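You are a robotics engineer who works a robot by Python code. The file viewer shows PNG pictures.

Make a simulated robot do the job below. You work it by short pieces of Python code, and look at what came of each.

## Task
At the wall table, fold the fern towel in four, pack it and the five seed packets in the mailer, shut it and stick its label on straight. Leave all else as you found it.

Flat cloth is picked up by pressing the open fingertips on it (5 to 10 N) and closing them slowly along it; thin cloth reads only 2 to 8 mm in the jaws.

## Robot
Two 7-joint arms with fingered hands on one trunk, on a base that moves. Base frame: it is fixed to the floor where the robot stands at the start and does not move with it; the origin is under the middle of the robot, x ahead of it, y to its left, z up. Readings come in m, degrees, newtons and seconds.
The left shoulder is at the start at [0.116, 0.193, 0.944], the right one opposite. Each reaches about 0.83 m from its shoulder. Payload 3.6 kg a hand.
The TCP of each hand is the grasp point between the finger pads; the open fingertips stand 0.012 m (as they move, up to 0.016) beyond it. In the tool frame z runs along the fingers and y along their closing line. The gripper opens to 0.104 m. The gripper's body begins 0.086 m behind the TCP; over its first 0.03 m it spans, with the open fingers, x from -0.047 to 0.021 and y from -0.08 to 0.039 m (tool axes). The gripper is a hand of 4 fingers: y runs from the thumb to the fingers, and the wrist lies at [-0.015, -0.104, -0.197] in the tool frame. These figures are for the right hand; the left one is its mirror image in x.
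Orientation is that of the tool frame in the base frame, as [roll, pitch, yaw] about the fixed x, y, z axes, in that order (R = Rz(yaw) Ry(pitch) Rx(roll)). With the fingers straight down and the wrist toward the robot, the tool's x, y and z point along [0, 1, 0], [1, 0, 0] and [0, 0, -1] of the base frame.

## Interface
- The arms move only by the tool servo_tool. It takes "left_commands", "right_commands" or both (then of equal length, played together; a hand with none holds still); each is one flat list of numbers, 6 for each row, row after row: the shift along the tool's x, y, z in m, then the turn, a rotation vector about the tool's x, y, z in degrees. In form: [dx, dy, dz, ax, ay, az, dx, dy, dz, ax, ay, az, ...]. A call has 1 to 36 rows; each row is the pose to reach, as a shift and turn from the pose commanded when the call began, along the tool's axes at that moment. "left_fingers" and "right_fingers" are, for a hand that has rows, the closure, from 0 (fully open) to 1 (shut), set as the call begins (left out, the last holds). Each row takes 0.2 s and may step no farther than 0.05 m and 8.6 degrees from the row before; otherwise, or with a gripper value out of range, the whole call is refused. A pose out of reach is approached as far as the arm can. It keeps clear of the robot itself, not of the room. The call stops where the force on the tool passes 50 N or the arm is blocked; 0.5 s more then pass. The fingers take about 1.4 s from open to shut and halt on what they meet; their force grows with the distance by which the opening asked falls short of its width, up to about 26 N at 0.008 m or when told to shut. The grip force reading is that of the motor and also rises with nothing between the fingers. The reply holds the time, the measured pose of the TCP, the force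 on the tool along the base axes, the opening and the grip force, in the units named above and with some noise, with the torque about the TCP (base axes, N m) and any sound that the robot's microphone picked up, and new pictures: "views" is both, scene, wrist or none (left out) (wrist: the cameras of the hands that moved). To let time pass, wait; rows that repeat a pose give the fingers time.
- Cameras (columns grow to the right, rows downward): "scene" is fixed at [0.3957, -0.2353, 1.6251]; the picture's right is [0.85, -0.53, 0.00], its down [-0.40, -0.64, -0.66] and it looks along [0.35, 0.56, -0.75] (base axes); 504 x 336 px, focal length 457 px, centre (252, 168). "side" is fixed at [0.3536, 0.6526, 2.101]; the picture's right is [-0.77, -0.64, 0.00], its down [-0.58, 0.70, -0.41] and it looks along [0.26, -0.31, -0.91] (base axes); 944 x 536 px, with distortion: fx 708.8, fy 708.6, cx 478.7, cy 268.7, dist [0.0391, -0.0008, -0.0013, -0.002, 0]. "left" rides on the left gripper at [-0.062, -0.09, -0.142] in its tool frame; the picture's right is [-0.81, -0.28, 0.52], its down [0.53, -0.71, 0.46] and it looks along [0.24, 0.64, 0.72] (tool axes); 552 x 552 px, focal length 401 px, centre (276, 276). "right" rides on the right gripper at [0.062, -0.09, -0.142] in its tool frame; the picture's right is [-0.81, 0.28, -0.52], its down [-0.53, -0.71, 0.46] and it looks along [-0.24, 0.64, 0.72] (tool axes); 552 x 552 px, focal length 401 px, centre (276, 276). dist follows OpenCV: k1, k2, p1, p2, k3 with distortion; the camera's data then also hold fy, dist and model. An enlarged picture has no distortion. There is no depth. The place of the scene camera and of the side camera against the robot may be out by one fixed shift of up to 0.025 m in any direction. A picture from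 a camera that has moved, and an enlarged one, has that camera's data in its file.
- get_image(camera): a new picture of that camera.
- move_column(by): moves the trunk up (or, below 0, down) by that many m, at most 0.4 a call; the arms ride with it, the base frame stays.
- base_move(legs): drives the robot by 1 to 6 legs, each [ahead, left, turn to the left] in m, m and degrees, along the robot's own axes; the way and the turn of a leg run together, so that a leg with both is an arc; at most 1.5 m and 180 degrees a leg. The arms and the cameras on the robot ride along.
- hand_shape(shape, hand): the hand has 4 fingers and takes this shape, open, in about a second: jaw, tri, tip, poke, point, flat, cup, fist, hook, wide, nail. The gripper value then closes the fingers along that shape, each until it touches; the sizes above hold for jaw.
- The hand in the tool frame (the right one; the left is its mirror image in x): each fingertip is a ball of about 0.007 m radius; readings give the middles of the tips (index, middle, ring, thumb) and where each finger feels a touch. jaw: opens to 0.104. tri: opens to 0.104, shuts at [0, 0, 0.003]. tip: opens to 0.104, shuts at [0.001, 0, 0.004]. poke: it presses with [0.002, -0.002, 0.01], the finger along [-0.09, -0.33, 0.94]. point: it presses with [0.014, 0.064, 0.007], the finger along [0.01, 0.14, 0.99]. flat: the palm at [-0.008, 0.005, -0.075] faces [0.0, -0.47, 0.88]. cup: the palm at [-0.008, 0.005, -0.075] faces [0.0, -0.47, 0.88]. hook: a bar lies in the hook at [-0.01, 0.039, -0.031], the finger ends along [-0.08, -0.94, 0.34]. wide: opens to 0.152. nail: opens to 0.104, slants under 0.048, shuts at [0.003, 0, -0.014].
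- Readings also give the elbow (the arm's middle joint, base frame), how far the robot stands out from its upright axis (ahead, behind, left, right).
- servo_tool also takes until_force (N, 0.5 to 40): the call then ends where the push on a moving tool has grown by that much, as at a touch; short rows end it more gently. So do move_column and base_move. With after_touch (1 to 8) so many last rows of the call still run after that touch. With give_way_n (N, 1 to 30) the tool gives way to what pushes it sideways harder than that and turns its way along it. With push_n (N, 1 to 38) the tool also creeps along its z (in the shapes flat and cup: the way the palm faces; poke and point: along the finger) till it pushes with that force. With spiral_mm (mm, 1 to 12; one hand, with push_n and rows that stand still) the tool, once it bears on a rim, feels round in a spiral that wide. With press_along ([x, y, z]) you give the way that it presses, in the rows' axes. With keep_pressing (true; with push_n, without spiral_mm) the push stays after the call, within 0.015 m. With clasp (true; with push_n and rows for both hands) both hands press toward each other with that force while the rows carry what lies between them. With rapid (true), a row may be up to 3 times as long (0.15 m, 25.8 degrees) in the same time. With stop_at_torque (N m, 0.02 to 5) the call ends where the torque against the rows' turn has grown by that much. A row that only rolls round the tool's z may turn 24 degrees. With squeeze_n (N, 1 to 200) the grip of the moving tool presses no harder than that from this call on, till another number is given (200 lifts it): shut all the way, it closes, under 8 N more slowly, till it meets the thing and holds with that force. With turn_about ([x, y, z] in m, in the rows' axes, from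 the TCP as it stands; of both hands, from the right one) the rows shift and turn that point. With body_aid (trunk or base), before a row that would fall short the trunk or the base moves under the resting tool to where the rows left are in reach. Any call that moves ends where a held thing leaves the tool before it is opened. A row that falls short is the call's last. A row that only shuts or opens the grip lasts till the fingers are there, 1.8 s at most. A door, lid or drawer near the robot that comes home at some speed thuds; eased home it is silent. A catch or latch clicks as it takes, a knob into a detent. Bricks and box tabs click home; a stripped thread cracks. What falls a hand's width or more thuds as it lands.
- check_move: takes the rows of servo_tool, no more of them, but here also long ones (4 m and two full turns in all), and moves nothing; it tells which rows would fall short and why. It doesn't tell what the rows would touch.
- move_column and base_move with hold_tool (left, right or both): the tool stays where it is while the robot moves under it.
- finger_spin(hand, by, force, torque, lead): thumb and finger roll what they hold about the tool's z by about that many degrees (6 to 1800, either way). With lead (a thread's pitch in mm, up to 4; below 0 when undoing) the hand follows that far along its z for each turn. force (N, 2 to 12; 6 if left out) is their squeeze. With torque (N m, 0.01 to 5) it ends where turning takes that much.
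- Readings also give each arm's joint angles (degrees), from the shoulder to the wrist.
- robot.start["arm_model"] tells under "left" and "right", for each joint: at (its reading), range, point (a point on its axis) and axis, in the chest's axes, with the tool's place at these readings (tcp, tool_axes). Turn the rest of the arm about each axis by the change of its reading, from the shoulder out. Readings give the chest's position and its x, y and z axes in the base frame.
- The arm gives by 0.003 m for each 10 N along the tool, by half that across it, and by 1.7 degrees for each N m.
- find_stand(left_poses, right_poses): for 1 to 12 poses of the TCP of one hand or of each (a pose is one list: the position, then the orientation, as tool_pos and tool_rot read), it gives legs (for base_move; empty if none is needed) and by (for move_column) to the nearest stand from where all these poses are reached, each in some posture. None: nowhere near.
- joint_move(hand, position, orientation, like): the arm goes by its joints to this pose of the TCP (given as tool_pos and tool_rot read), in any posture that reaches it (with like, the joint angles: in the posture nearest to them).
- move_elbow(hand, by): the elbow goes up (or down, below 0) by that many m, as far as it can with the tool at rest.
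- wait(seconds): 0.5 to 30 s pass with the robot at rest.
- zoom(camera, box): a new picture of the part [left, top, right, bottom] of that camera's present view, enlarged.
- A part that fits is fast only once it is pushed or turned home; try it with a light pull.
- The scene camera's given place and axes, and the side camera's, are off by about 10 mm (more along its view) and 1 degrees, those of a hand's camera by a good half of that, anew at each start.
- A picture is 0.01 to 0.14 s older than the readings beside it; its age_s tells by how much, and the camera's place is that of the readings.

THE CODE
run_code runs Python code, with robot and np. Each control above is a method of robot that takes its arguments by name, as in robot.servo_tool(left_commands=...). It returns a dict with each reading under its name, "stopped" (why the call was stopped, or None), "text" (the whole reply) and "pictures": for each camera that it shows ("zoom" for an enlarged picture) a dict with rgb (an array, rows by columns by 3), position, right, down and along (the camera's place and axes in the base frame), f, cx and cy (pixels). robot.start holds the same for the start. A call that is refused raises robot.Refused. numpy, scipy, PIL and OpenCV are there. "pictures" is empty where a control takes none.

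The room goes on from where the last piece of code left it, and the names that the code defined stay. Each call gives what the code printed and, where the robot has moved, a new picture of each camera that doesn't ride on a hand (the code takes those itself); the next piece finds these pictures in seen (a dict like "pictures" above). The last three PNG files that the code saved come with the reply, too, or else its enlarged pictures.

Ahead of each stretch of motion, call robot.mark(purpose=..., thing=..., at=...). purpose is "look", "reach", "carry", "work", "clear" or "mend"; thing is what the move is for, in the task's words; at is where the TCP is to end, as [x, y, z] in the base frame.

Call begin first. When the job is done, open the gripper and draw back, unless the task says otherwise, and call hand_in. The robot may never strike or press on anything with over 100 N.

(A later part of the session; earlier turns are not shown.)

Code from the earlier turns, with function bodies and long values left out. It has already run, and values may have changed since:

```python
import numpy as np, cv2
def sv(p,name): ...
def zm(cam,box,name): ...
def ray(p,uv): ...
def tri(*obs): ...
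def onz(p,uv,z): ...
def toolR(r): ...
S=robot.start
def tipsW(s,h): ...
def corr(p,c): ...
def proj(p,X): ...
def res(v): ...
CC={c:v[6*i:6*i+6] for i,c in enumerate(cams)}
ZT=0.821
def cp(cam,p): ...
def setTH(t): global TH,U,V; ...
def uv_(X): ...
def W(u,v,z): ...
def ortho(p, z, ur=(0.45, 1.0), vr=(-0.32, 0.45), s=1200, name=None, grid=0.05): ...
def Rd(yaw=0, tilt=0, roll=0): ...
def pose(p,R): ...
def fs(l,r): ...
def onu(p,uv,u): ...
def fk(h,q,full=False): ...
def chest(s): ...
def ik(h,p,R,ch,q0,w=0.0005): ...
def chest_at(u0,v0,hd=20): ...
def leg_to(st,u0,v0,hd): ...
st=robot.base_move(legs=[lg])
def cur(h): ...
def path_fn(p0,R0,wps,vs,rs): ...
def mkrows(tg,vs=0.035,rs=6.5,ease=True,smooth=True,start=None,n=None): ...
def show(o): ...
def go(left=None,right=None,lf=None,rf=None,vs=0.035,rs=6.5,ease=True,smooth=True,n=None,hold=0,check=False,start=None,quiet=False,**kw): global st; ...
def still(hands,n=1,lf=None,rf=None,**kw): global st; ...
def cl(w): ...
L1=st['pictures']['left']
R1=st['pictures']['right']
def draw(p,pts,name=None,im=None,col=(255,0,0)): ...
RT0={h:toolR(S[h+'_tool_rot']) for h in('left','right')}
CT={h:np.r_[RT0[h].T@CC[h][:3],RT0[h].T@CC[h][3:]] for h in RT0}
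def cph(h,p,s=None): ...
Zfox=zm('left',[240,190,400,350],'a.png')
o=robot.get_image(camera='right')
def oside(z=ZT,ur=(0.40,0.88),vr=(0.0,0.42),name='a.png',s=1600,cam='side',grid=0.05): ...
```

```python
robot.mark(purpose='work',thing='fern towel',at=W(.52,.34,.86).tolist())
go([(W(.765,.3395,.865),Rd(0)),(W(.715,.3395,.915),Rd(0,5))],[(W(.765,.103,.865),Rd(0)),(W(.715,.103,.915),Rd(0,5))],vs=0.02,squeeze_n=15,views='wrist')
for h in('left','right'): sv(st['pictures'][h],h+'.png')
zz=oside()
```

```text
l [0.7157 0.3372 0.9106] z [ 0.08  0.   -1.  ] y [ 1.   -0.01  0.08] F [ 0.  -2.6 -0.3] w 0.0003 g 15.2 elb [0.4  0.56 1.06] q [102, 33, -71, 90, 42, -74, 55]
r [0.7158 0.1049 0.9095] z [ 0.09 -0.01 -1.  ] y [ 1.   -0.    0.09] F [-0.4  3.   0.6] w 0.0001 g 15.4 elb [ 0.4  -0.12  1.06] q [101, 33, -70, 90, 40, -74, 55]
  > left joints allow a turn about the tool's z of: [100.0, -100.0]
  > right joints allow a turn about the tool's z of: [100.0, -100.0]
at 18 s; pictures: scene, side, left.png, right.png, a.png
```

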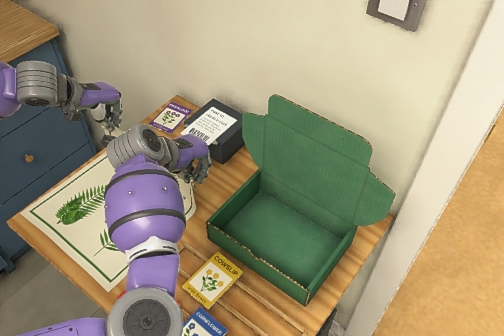

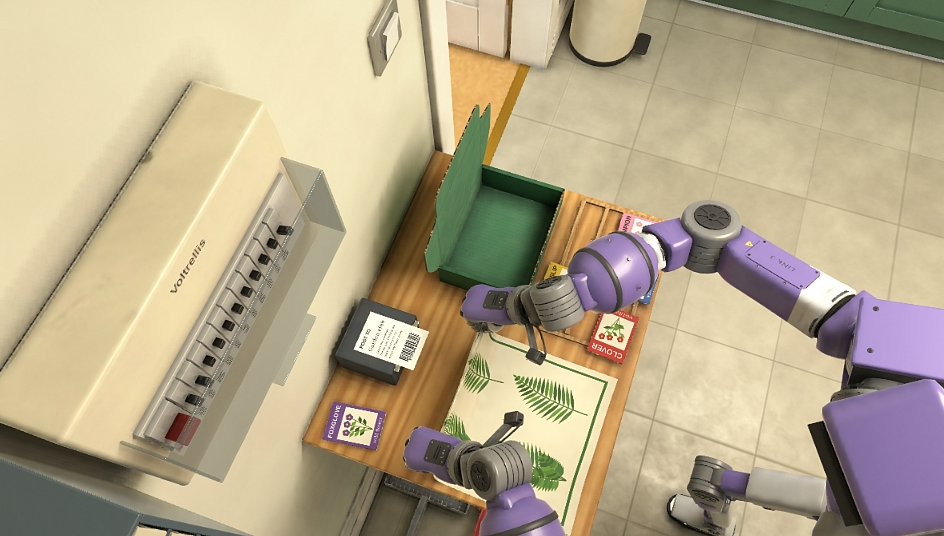

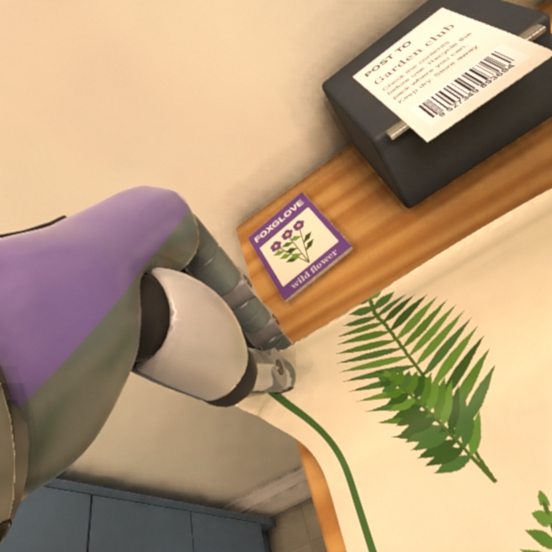

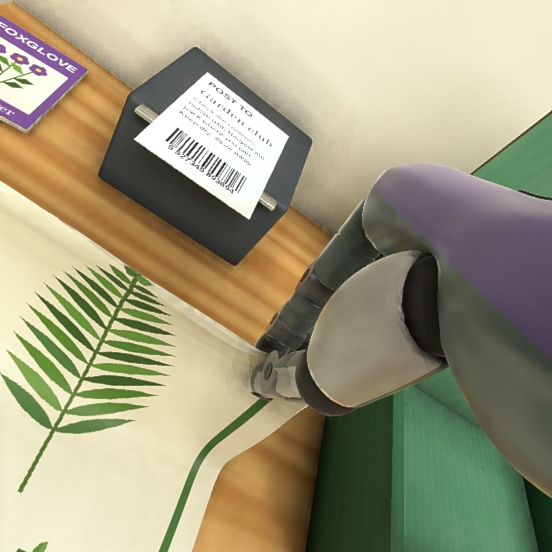

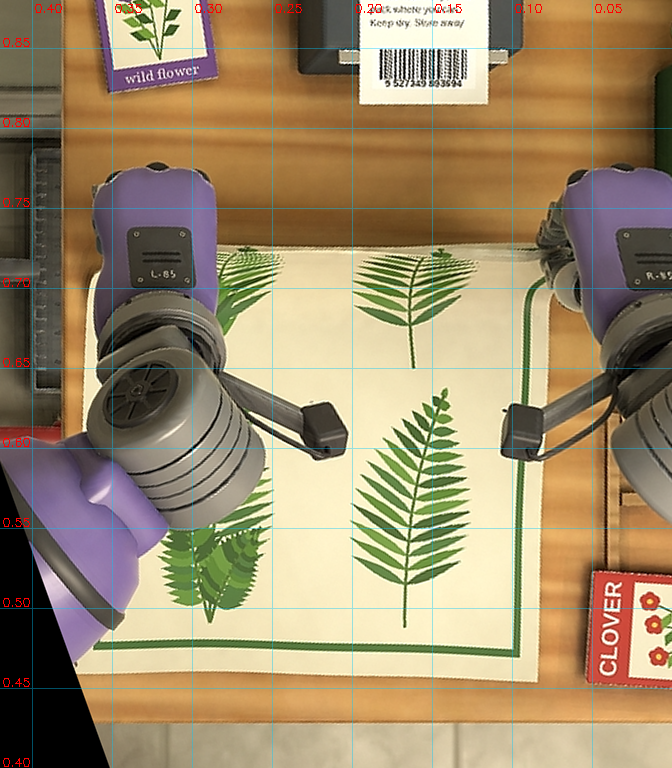

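```python
arc=[(.65,.935,18),(.585,.918,34),(.535,.872,46)]
Lp=[(W(u,.3375,z),Rd(0,t)) for u,z,t in arc];Rp=[(W(u,.106,z),Rd(0,t)) for u,z,t in arc]
o=go(Lp,Rp,vs=0.022,check=True)
if 'every row' in o['text']:
    go(Lp,Rp,vs=0.022,views='wrist')
    for h in('left','right'): sv(st['pictures'][h],h+'.png')
    zz=oside()
```

```text
11 rows: every row is in reach
left fingertips at the last pose, as now bent (base frame): [[0.394, 0.502, 0.871], [0.387, 0.514, 0.869], [0.379, 0.527, 0.87], [0.384, 0.504, 0.863]]
right fingertips at the last pose, as now bent (base frame): [[0.471, 0.283, 0.871], [0.475, 0.269, 0.87], [0.477, 0.254, 0.871], [0.464, 0.276, 0.862]]
l [0.5362 0.3376 0.8725] z [ 0.72 -0.   -0.69] y [ 0.69 -0.    0.72] F [ 0.4 -3.1 -0.2] w 0.0003 g 14.6 elb [0.28 0.64 0.97] q [72, 50, -89, 135, -41, -86, 93]
r [0.536  0.1047 0.8739] z [ 0.72  0.   -0.7 ] y [ 0.7  -0.    0.72] F [0.2 4.  0.2] w 0.0001 g 14.9 elb [ 0.28 -0.2   0.97] q [70, 51, -87, 135, -41, -84, 93]
  > left joints allow a turn about the tool's z of: [310.0, -120.0]
  > right joints allow a turn about the tool's z of: [120.0, -310.0]
at 25 s; pictures: scene, side, left.png, right.png, a.png
```

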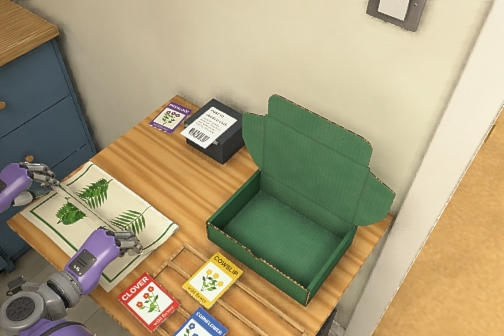

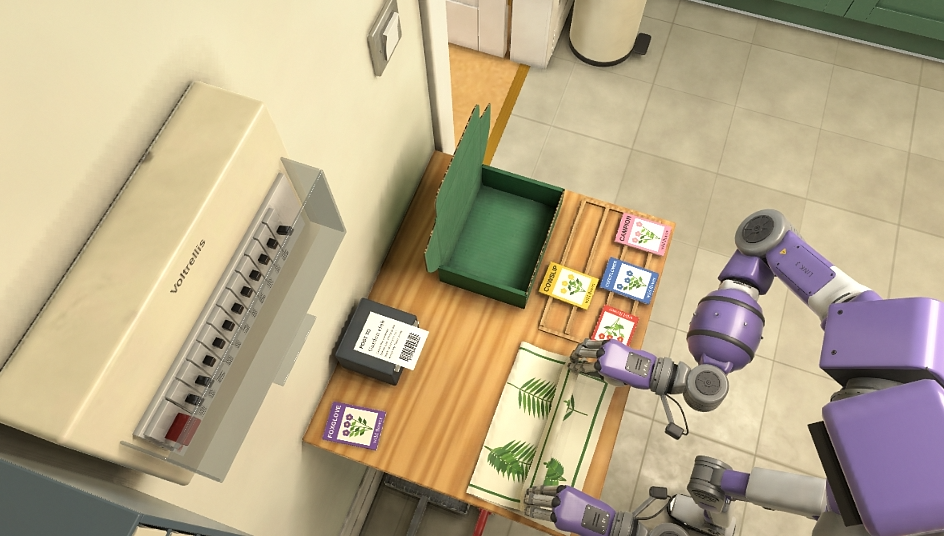

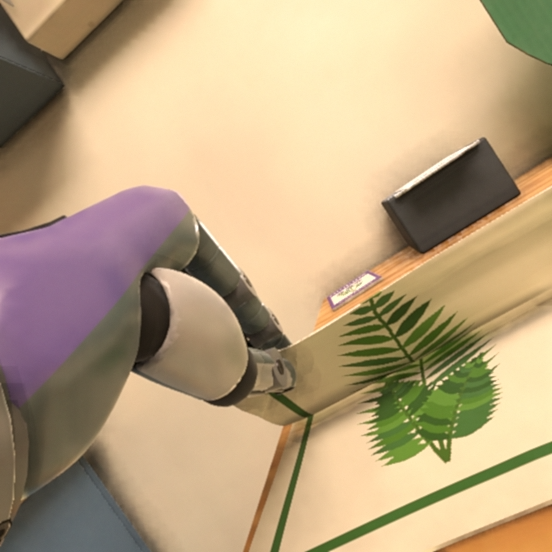

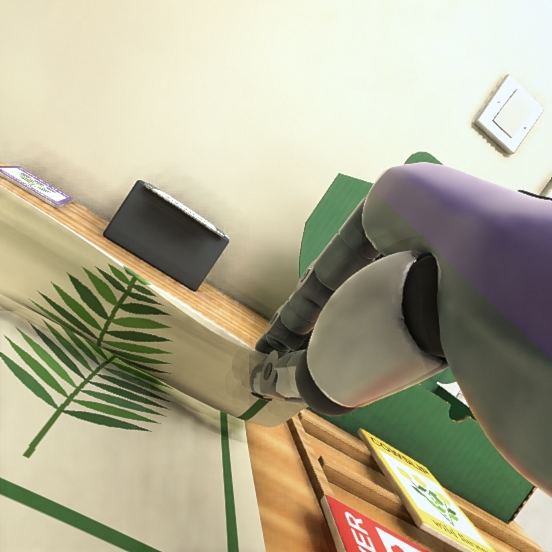

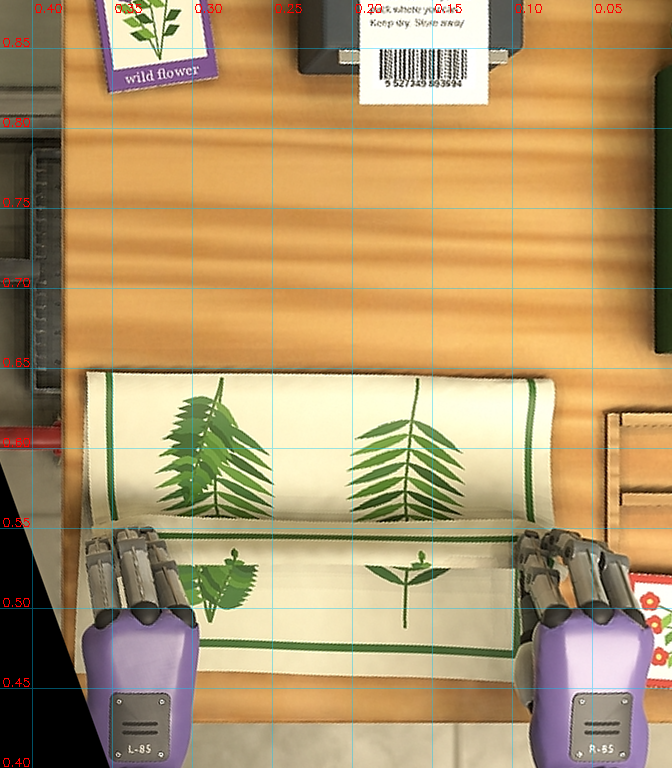

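```python
Rr=Rd(0,50)
go([(W(.506,.336,.848),Rr)],[(W(.506,.1075,.848),Rr)],vs=0.015)
robot.mark(purpose='clear',thing='fern towel',at=W(.515,.336,.87).tolist())
dy=Rr[:,1]*0.026
go([(W(.504,.336,.848)+dy,Rr)],[(W(.504,.1075,.848)+dy,Rr)],n=4,ease=False,lf=cl(.056),rf=cl(.056),hold=1,views='wrist')
for h in('left','right'): sv(st['pictures'][h],h+'.png')
zz=oside()
```

```text
l [0.5064 0.3371 0.8455] z [ 0.76  0.   -0.64] y [ 0.64 -0.    0.76] F [-0.6 -0.6  0.2] w 0.0003 g 15.1 elb [0.26 0.63 0.95] q [65, 50, -93, 132, -55, -87, 97]
r [0.5048 0.1057 0.8471] z [ 0.77 -0.   -0.64] y [ 0.64 -0.    0.77] F [0.2 1.8 0.1] w 0.0001 g 15.3 elb [ 0.26 -0.19  0.95] q [63, 50, -92, 133, -55, -87, 96]
  > left joints allow a turn about the tool's z of: [290.0, -140.0]
  > right joints allow a turn about the tool's z of: [140.0, -290.0]
l [0.5189 0.3358 0.8681] z [ 0.77  0.   -0.64] y [0.64 0.   0.77] F [0.5 0.7 0.8] w 0.0557 g 0.0 elb [0.27 0.64 0.96] q [68, 50, -92, 134, -51, -87, 95]
r [0.5224 0.1091 0.8688] z [ 0.77 -0.   -0.64] y [ 0.64 -0.    0.77] F [ 0.3 -0.4  0.4] w 0.0553 g 0.1 elb [ 0.27 -0.19  0.96] q [67, 50, -90, 134, -50, -87, 94]
  > left joints allow a turn about the tool's z of: [300.0, -130.0]
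  > right joints allow a turn about the tool's z of: [130.0, -300.0]
at 31 s; pictures: scene, side, left.png, right.png, a.png
```

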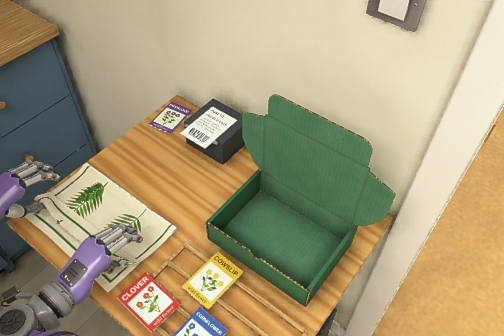

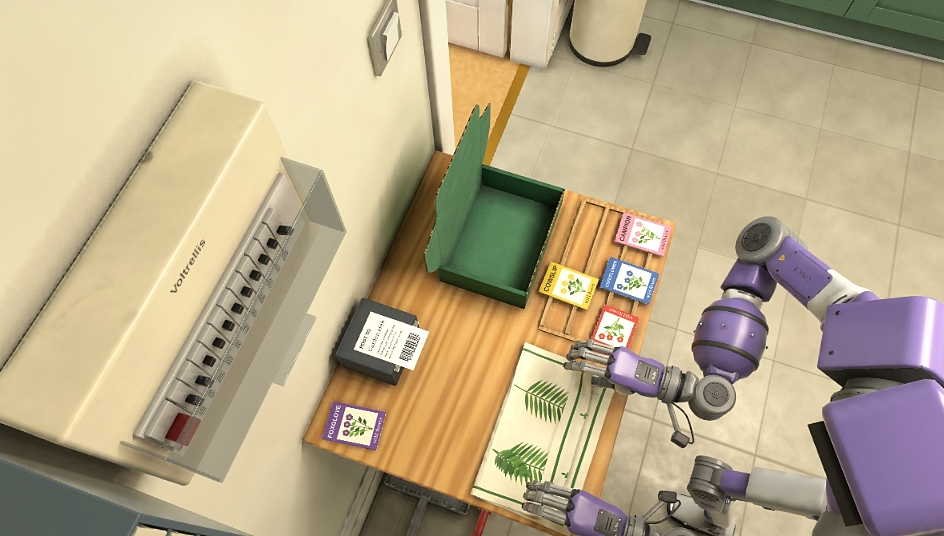

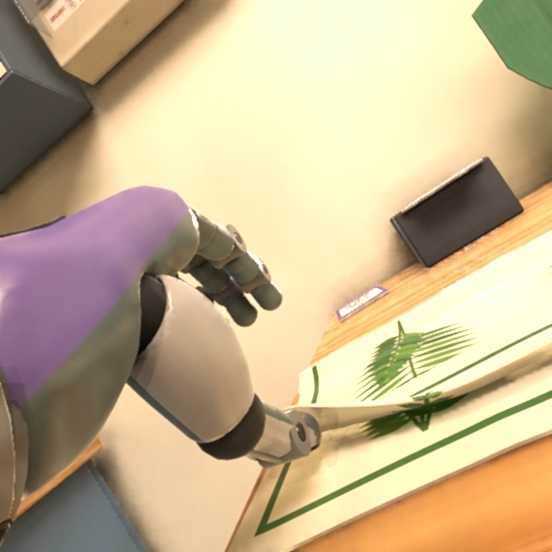

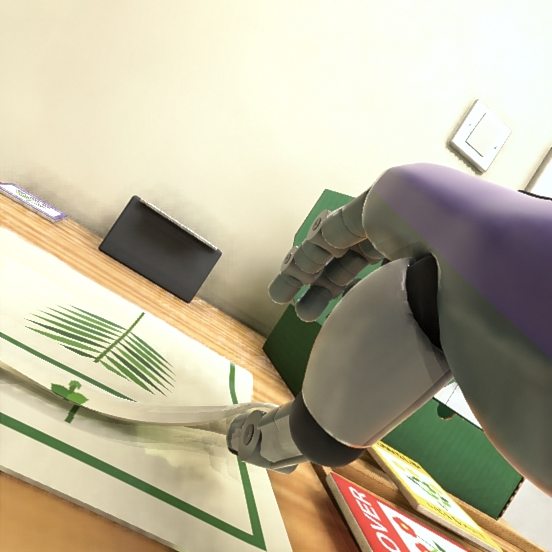

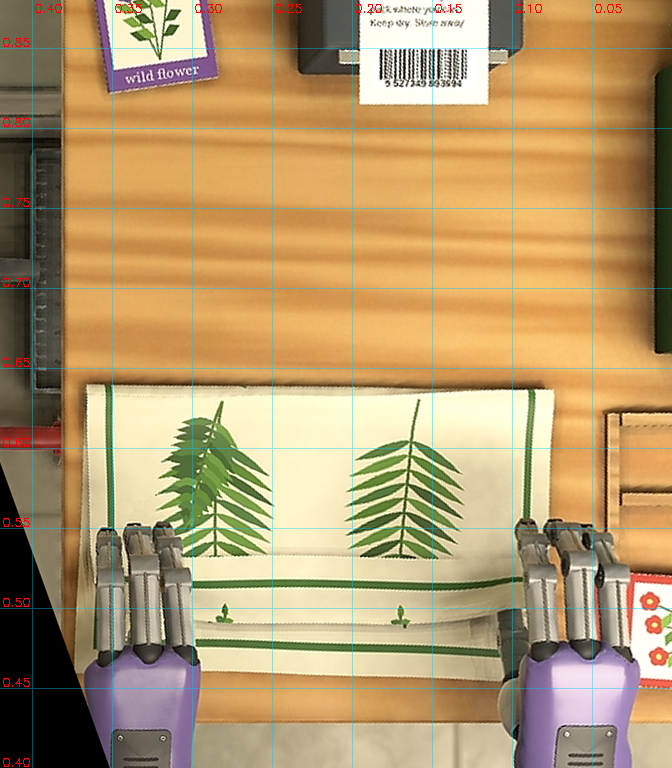

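```python
def thumb_pose(h,u,v_,zc,R):
    t=np.array(st[h+'_fingertips'][3]);return (W(u,v_,zc)-R@t,R)
for h in('left','right'): print(uv_(tipsW(st,h)[3]))
robot.mark(purpose='mend',thing='fern towel',at=W(.50,.315,.85).tolist())
wp=[(.474,0,.840,46),(.485,.5,.858,38),(.518,1,.852,27),(.522,1,.836,25)]
Lp=[thumb_pose('left',u,.336-.018*k,z,Rd(0,t)) for u,k,z,t in wp];Rp=[thumb_pose('right',u,.109+.018*k,z,Rd(0,t)) for u,k,z,t in wp]
go(Lp,Rp,vs=0.018,views='wrist')
for h in('left','right'): sv(st['pictures'][h],h+'.png');print(uv_(tipsW(st,h)[3]))
zz=oside()
```

```text
[0.4976 0.3356 0.8381]
[0.5014 0.1085 0.8396]
l [0.5552 0.3184 0.8541] z [ 0.42  0.   -0.91] y [0.91 0.   0.42] F [ 0.3 -0.1 -0.1] w 0.0559 g 0.0 elb [0.32 0.61 0.98] q [79, 45, -79, 132, -5, -86, 83]
r [0.5534 0.1266 0.8519] z [ 0.42 -0.   -0.91] y [0.91 0.   0.42] F [-0.4  0.5 -0.2] w 0.0554 g 0.0 elb [ 0.31 -0.17  0.98] q [77, 45, -78, 133, -7, -86, 82]
  > left joints allow a turn about the tool's z of: [90.0, -70.0]
  > right joints allow a turn about the tool's z of: [70.0, -310.0]
[0.523  0.3182 0.8363]
[0.522  0.1259 0.8343]
at 33 s; pictures: scene, side, left.png, right.png, a.png
```

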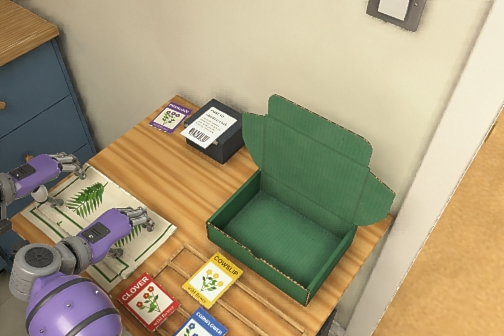

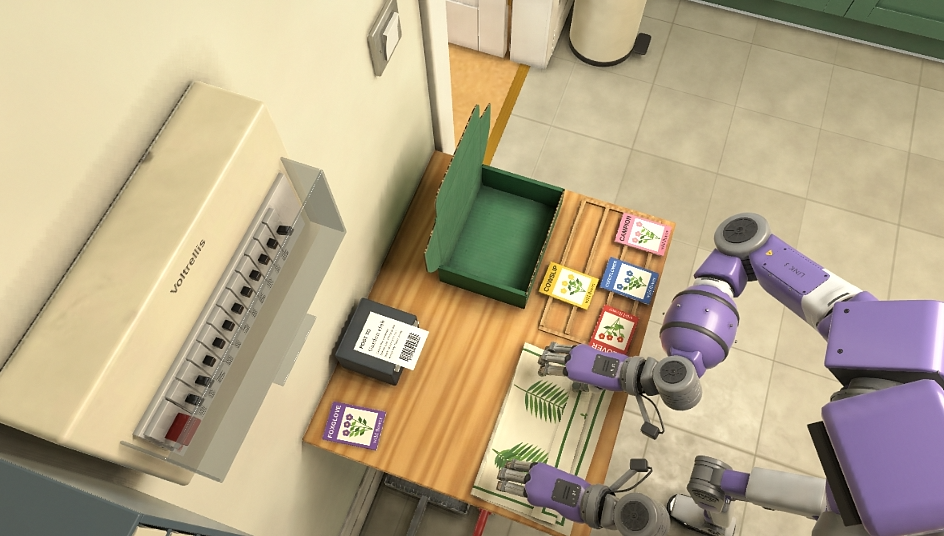

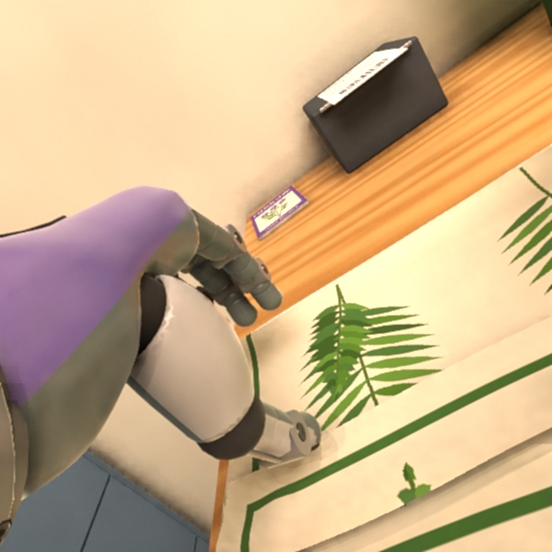

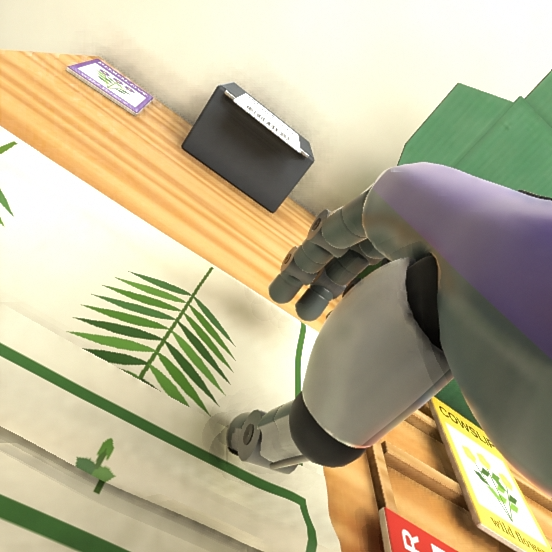

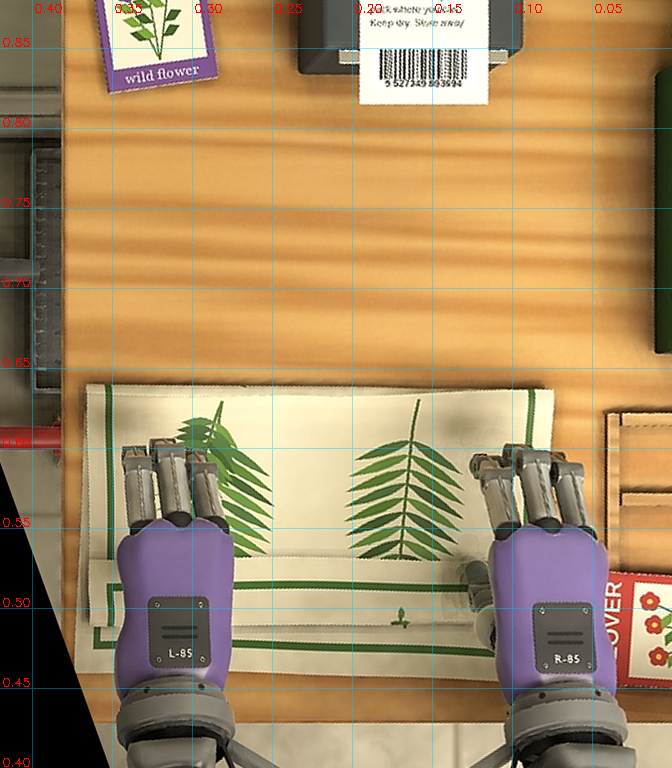

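```python
def dn(h): return [float(x) for x in cur(h)[1].T@np.array([0,0,-1.])]
still(['left','right'],n=3,push_n=1.5,press_along=dn('right'))
for h in('left','right'): print(uv_(tipsW(st,h)[3]))
def rel(h,du=0,dv=0,dz=0,R=None):
    p,R0=cur(h);return (p+W(du,dv,dz),R0 if R is None else R)
go([rel('left',-.025)],[rel('right',-.025)],n=5,ease=False,push_n=1.5,press_along=dn('right'),views='wrist')
for h in('left','right'): sv(st['pictures'][h],h+'.png');print(uv_(tipsW(st,h)[3]))
zz=oside()
```

```text
l [0.5556 0.3181 0.8527] z [ 0.42  0.   -0.91] y [0.91 0.   0.42] F [-0.   0.2  0.8] w 0.0559 g 0.0 elb [0.32 0.62 0.98] q [79, 45, -79, 132, -6, -86, 83]
r [0.5524 0.127  0.8494] z [ 0.42 -0.   -0.91] y [0.91 0.   0.42] F [-0.  -0.4  0. ] w 0.0554 g 0.0 elb [ 0.32 -0.17  0.98] q [77, 45, -78, 132, -7, -86, 82]
  > left joints allow a turn about the tool's z of: [90.0, -70.0]
  > right joints allow a turn about the tool's z of: [70.0, -310.0]
[0.5234 0.3179 0.8348]
[0.521  0.1264 0.8318]
l [0.531  0.3175 0.8497] z [ 0.42  0.   -0.91] y [0.91 0.   0.42] F [-0.3  0.1  0.3] w 0.0559 g 0.0 elb [0.31 0.62 0.98] q [76, 46, -80, 136, -9, -89, 83]
r [0.5276 0.1263 0.849 ] z [ 0.42 -0.   -0.91] y [ 0.91 -0.    0.42] F [ 0.2 -0.2  2.4] w 0.0554 g 0.1 elb [ 0.31 -0.17  0.97] q [74, 46, -79, 137, -10, -89, 82]
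  > left joints allow a turn about the tool's z of: [310.0, -70.0]
  > right joints allow a turn about the tool's z of: [70.0, -310.0]
[0.4989 0.3174 0.8318]
[0.4986 0.1261 0.8313]
at 35 s; pictures: scene, side, left.png, right.png, a.png
```

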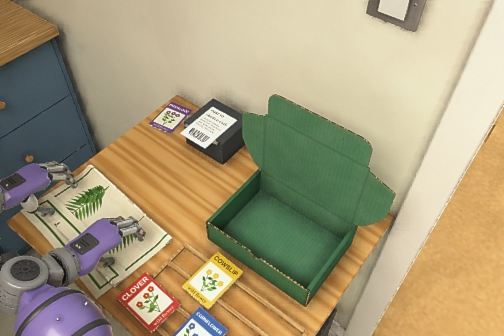

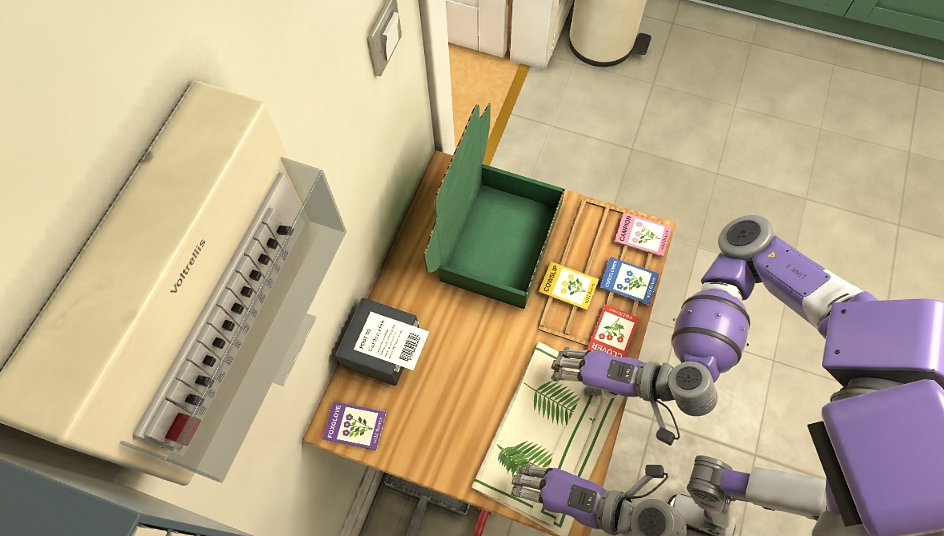

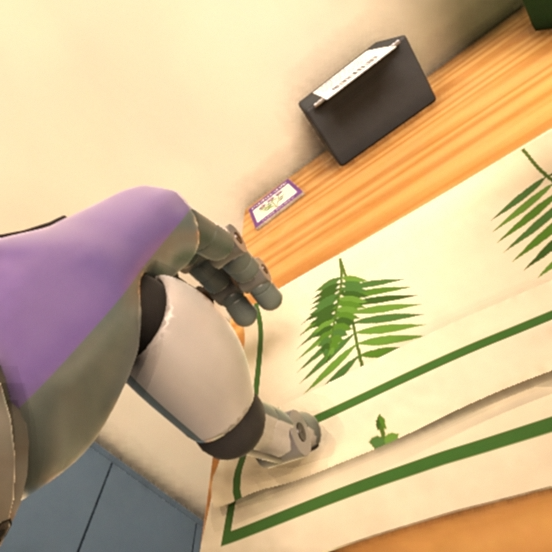

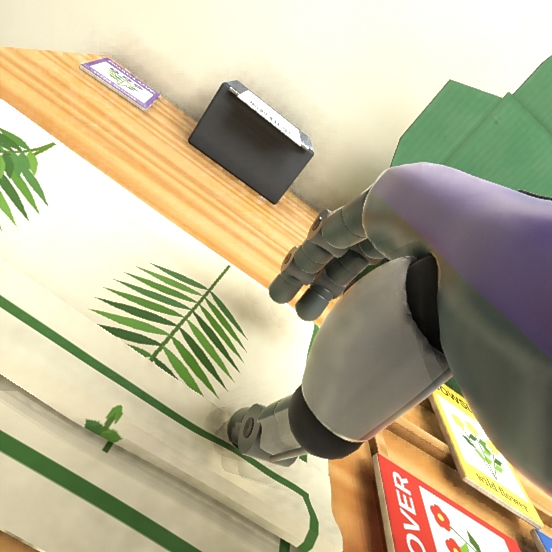

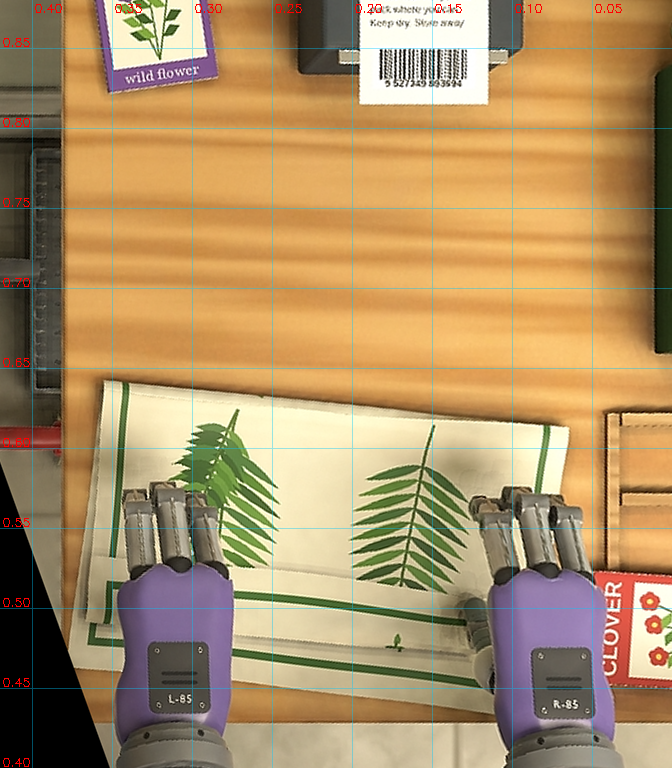

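```python
robot.mark(purpose='mend',thing='fern towel',at=W(.545,.315,.833).tolist())
go(None,[rel('right',.026)],n=4,ease=False,push_n=2.5,press_along=dn('right'))
Lp=[thumb_pose('left',.508,.318,.842,Rd(0,18)),(W(.545,.318,.838),Rd(0,0))]
Rp=[thumb_pose('right',.524,.127,.842,Rd(0,18)),(W(.547,.127,.838),Rd(0,0))]
go(Lp,Rp,vs=0.02,lf=cl(.032),rf=cl(.032),views='wrist')
for h in('left','right'): sv(st['pictures'][h],h+'.png');print([uv_(t) for t in tipsW(st,h)])
zz=oside()
```

```text
l [0.5311 0.3175 0.8498] z [ 0.42  0.   -0.91] y [0.91 0.   0.42] F [ 0.6 -1.  -0.5] w 0.0559 g 0.1 elb [0.31 0.62 0.98] q [76, 46, -80, 136, -9, -89, 83]
r [0.5521 0.1271 0.8498] z [ 0.42 -0.   -0.91] y [0.91 0.   0.42] F [-1.6 -0.2  3.2] w 0.0578 g 0.1 elb [ 0.31 -0.17  0.97] q [76, 45, -77, 132, -7, -86, 81]
  > right joints allow a turn about the tool's z of: [70.0, -310.0]
l [0.544  0.3182 0.8386] z [ 0.   -0.01 -1.  ] y [ 1. -0.  0.] F [ 0.6 -0.6  0.5] w 0.0325 g 0.1 elb [0.34 0.6  1.  ] q [84, 42, -70, 125, 30, -88, 73]
r [0.5489 0.1274 0.8384] z [-0.  0. -1.] y [ 1.  0. -0.] F [ 0.4 -0.1  0.6] w 0.033 g 0.0 elb [ 0.34 -0.16  0.99] q [83, 42, -69, 124, 30, -89, 72]
  > left joints allow a turn about the tool's z of: [230.0, -100.0]
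  > right joints allow a turn about the tool's z of: [100.0, -230.0]
[array([0.5659, 0.312 , 0.8347]), array([0.5671, 0.3287, 0.835 ]), array([0.5678, 0.3445, 0.8385]), array([0.5209, 0.3178, 0.8359])]
[array([0.5723, 0.1331, 0.8347]), array([0.5718, 0.1162, 0.8343]), array([0.5731, 0.0998, 0.8384]), array([0.525 , 0.1274, 0.836 ])]
at 38 s; pictures: scene, side, left.png, right.png, a.png
```

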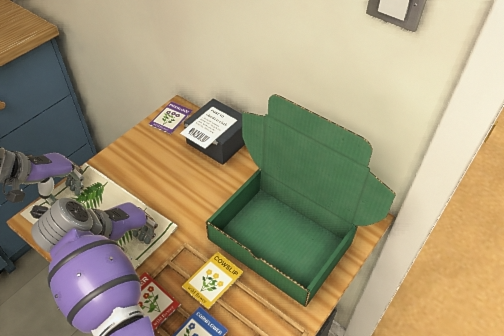

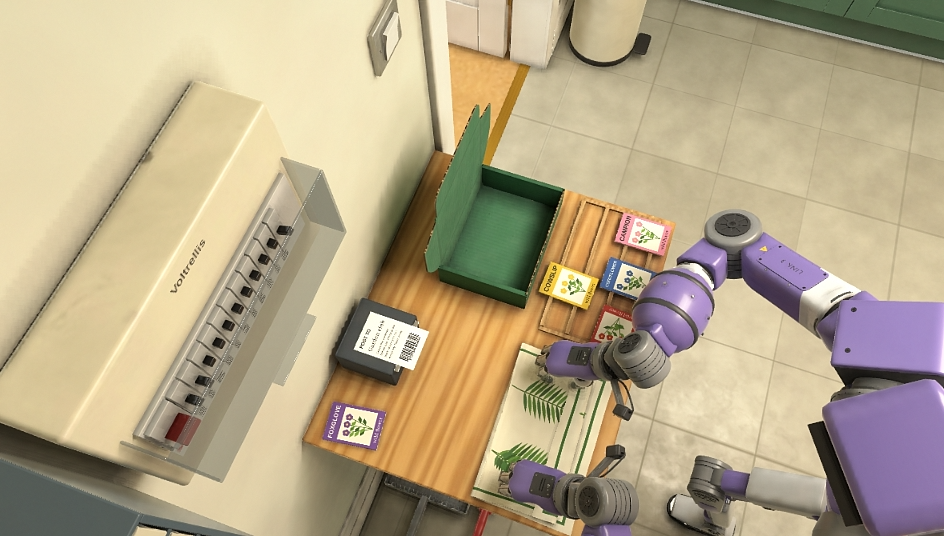

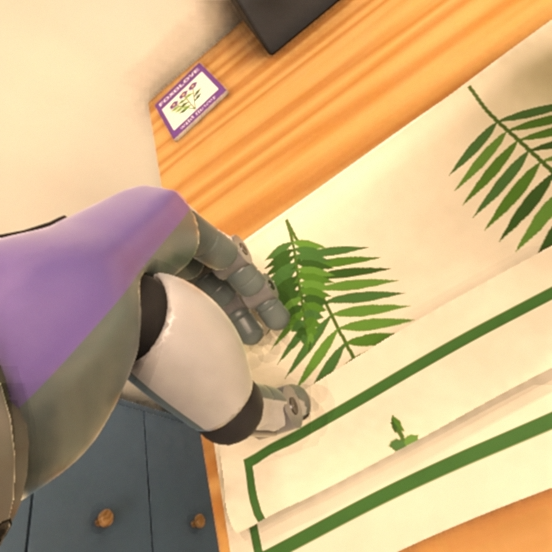

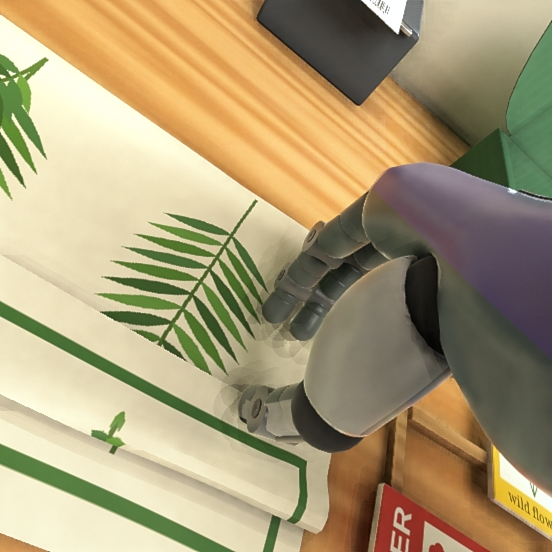

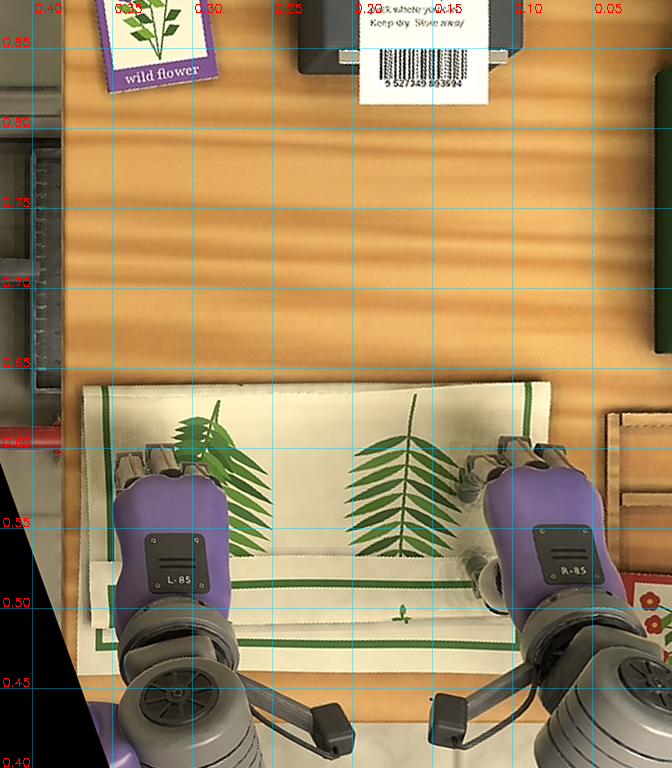

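```python
def cop(h):
    f=np.array(st.get(h+'_contact_force'));t=np.array(st[h+'_torque']);R=cur(h)[1]
    r=np.array([-t[1],t[0],0])/f[2]; return (R.T@r).round(3)
still(['left','right'],n=5,push_n=6)
for h in('left','right'): print(h,'cop',cop(h),st[h+'_fingertips'])
```

```text
l [0.5446 0.319  0.8326] z [-0.  0. -1.] y [ 1. -0. -0.] F [0.3 0.1 7. ] w 0.0332 g 0.0 elb [0.34 0.6  1.  ] q [84, 42, -71, 124, 29, -88, 73]
r [0.5477 0.1275 0.8334] z [-0.  0. -1.] y [ 1. -0. -0.] F [ 0.4 -0.5  7.5] w 0.0315 g 0.1 elb [ 0.34 -0.16  0.99] q [83, 41, -69, 123, 29, -89, 72]
  > left joints allow a turn about the tool's z of: [230.0, -100.0]
  > right joints allow a turn about the tool's z of: [100.0, -230.0]
left cop [ 0.005 -0.015  0.   ] [[-0.0061, 0.0229, 0.0041], [0.0106, 0.023, 0.0036], [0.0264, 0.0237, 0.0], [-0.0002, -0.0237, 0.0025]]
right cop [ 0.005 -0.025  0.   ] [[0.0057, 0.0235, 0.0036], [-0.0112, 0.0229, 0.004], [-0.0276, 0.0242, -0.0002], [0.0001, -0.0239, 0.0025]]
at 39 s; pictures: scene, side
```

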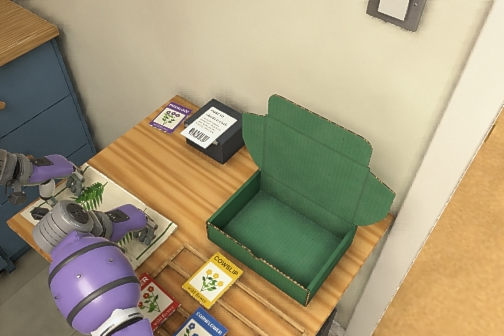

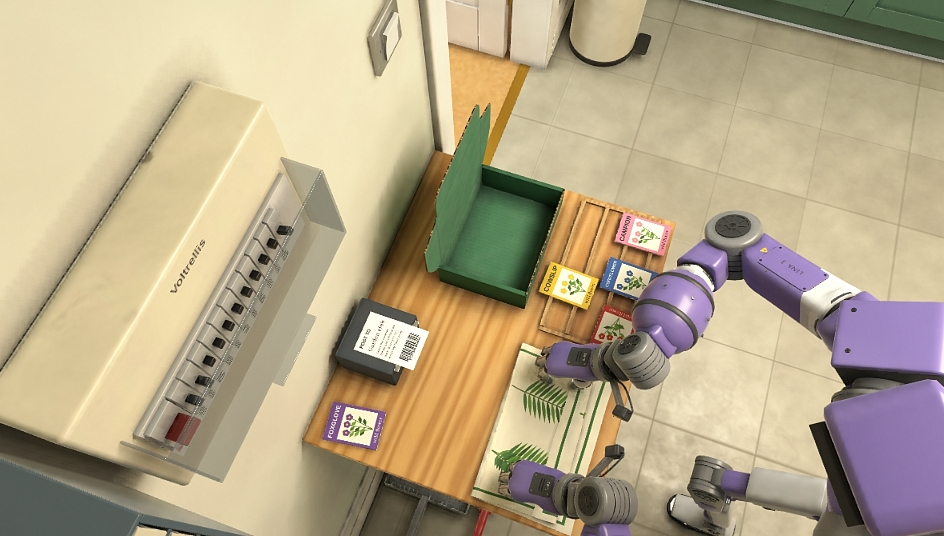

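```python
go([rel('left',0,0,0,Rd(0,-0.9))],[rel('right',0,0,0,Rd(0,-1.4))],n=1,ease=False,hold=2,push_n=6,quiet=True)
print(cop('left'),cop('right'))
go([rel('left',-.015)],[rel('right',-.015)],n=2,ease=False,hold=1,lf=cl(.062),rf=cl(.062),push_n=6,views='wrist')
print(cop('left'),cop('right'))
for h in('left','right'): sv(st['pictures'][h],h+'.png');print([uv_(t) for t in tipsW(st,h)])
zz=oside()
```

```text
[ 0.    -0.006  0.   ] [-0.001  0.002 -0.   ]
l [0.5281 0.32   0.8327] z [-0.01  0.   -1.  ] y [ 1.    0.01 -0.01] F [ 0.5 -0.5  5.9] w 0.0567 g 12.7 elb [0.34 0.61 1.  ] q [83, 43, -71, 127, 28, -90, 74]
r [0.5327 0.1275 0.8337] z [-0.01 -0.   -1.  ] y [ 1.   -0.   -0.01] F [0.6 0.6 5.4] w 0.0548 g 10.4 elb [ 0.34 -0.16  0.99] q [82, 42, -69, 126, 28, -90, 73]
  > left joints allow a turn about the tool's z of: [240.0, -90.0]
  > right joints allow a turn about the tool's z of: [90.0, -240.0]
[-0.006  0.017 -0.   ] [-0.001  0.013 -0.   ]
[array([0.563 , 0.3144, 0.8292]), array([0.566 , 0.3311, 0.8295]), array([0.5638, 0.3478, 0.8308]), array([0.4974, 0.3192, 0.8304])]
[array([0.5684, 0.1335, 0.8288]), array([0.5682, 0.1172, 0.8304]), array([0.5657, 0.0995, 0.8321]), array([0.5007, 0.1284, 0.8322])]
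at 42 s; pictures: scene, side, left.png, right.png, a.png
```

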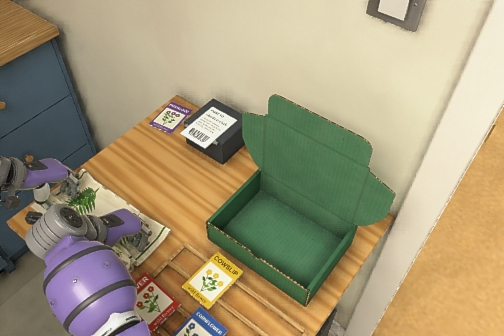

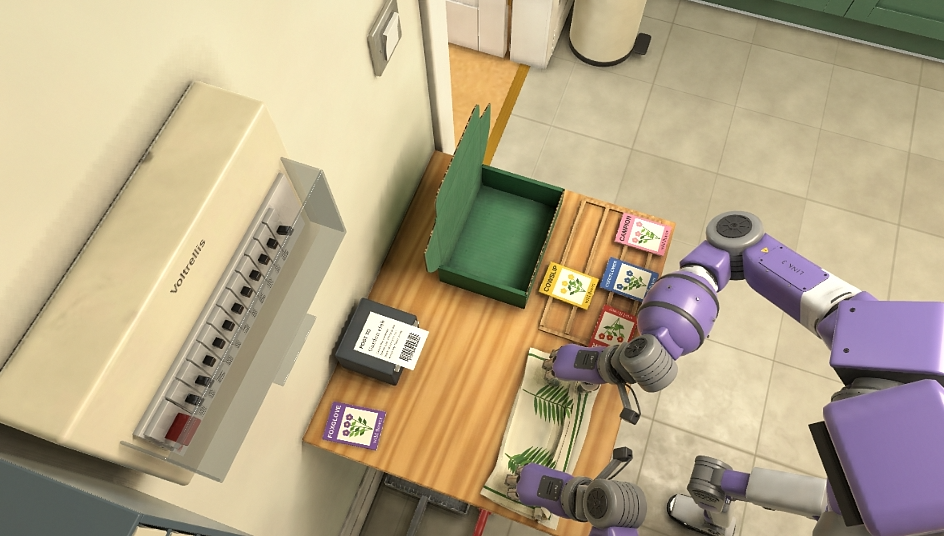

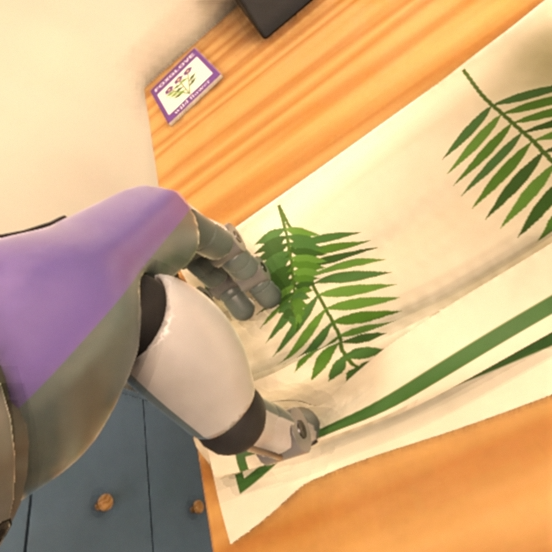

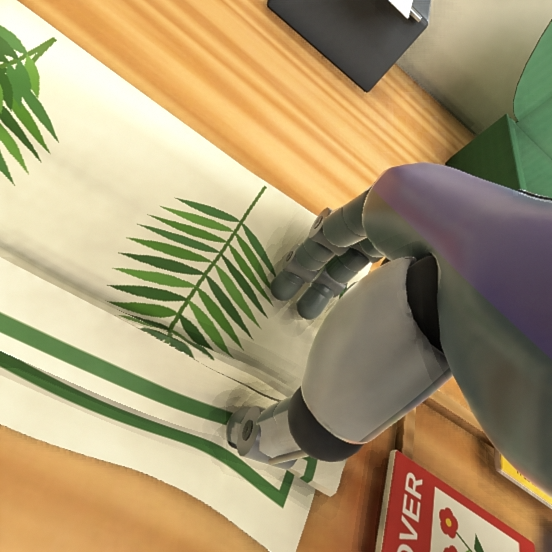

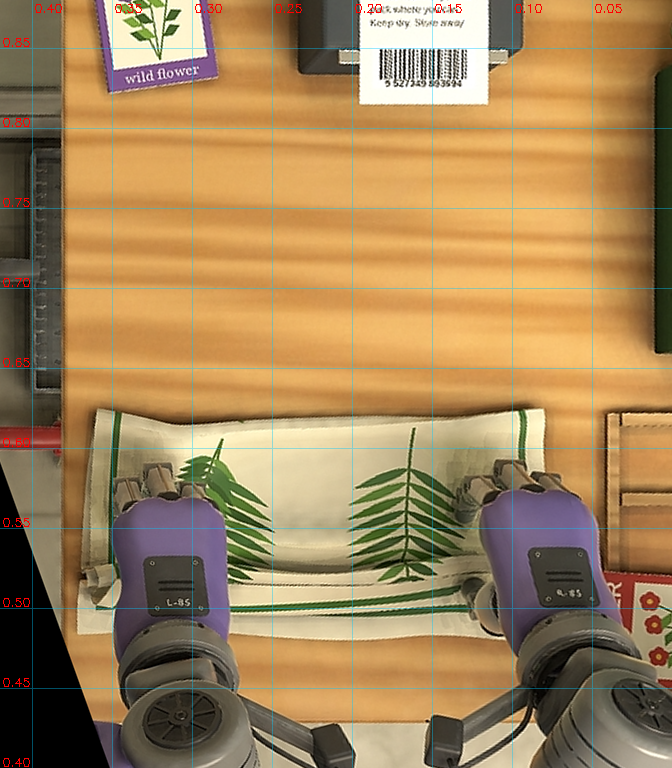

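```python
print(st['text'])
a=zm('scene',[10,160,190,290],'a.png')
b=zm('left',[190,280,470,552],'left.png');c=zm('right',[100,280,380,552],'right.png')
```

```text
t: 41.5
left_tool_pos: [0.3868, 0.4813, 0.8327]
left_tool_rot: [-179.5, -0.1, 110.4]
left_contact_force: [0.6, -0.3, 5.9]
left_torque: [0.0, -0.11, -0.02]
left_grip_width: 0.0567
left_grasp_force: 12.7
left_shape: jaw
left_fingertips: [[-0.0058, 0.0349, 0.0032], [0.0108, 0.038, 0.0029], [0.0276, 0.0359, 0.0016], [-0.0006, -0.0307, 0.0026]]
left_joint angles: [82.7, 42.7, -70.8, 126.6, 28.3, -90.1, 74.3]
left_elbow: [0.1072, 0.687, 0.9969]
right_tool_pos: [0.457, 0.302, 0.8337]
right_tool_rot: [-179.2, 0.2, 109.9]
right_contact_force: [0.3, 0.8, 5.4]
right_torque: [0.02, -0.07, -0.01]
right_grip_width: 0.0548
right_grasp_force: 10.4
right_shape: jaw
right_fingertips: [[0.0061, 0.0357, 0.0044], [-0.0102, 0.0355, 0.0028], [-0.0279, 0.033, 0.0012], [0.0009, -0.032, 0.0019]]
right_joint angles: [81.8, 41.9, -69.2, 125.6, 28.5, -90.5, 72.7]
right_elbow: [0.3691, -0.0318, 0.9892]
left joints allow a turn about the tool's z of: [240.0, -90.0]
right joints allow a turn about the tool's z of: [90.0, -240.0]
trunk travel left (down, up): [-0.373, 0.164]
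robot x, y, heading: [-0.017, 0.2289, 20.0]
stands out: [0.542, 0.267, 0.454, 0.451]
chest position: [0.0341, 0.2487, 1.1492]
chest axes: [[0.8119, 0.2968, -0.5027], [-0.3433, 0.9392, 0.0], [0.4722, 0.1726, 0.8644]]
at 42 s; pictures: a.png, left.png, right.png
```

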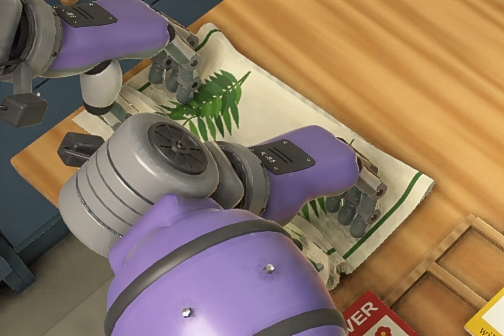

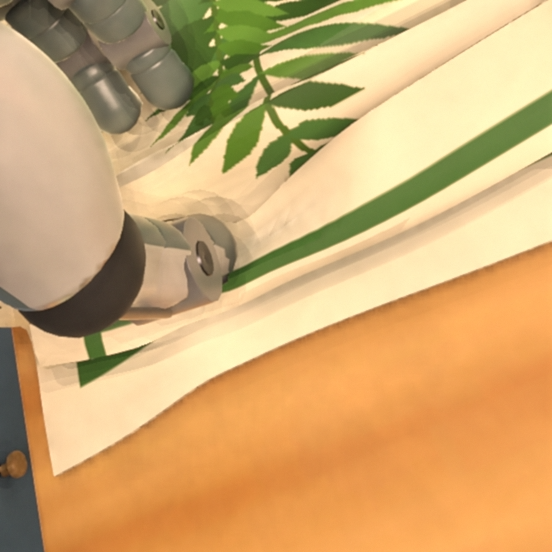

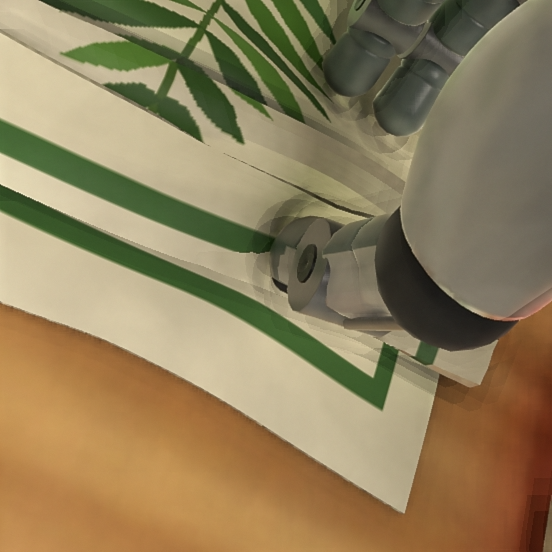

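```python
robot.mark(purpose='mend',thing='fern towel',at=W(.50,.33,.91).tolist())
go([rel('left',0,0,.02,Rd(0,0)),rel('left',-.025,.01,.08,Rd(0,8))],[rel('right',0,0,.02,Rd(0,0)),rel('right',-.025,-.015,.08,Rd(0,8))],vs=0.02,lf=cl(.045),rf=cl(.045),views='wrist')
for h in('left','right'): sv(st['pictures'][h],h+'.png')
zz=oside(ur=(0.40,0.70),s=2200)
```

```text
l [0.5033 0.3311 0.9086] z [ 0.14 -0.01 -0.99] y [ 0.99 -0.    0.14] F [ 0.1 -0.4 -0.6] w 0.0436 g 0.1 elb [0.33 0.63 1.02] q [87, 47, -67, 142, 28, -99, 78]
r [0.5103 0.1124 0.9095] z [ 0.13  0.   -0.99] y [0.99 0.01 0.13] F [ 0.3 -0.3  0.4] w 0.0444 g 0.1 elb [ 0.33 -0.18  1.02] q [86, 47, -65, 141, 29, -99, 76]
  > left joints allow a turn about the tool's z of: [260.0, -20.0]
  > right joints allow a turn about the tool's z of: [20.0, -250.0]
at 44 s; pictures: scene, side, left.png, right.png, a.png
```

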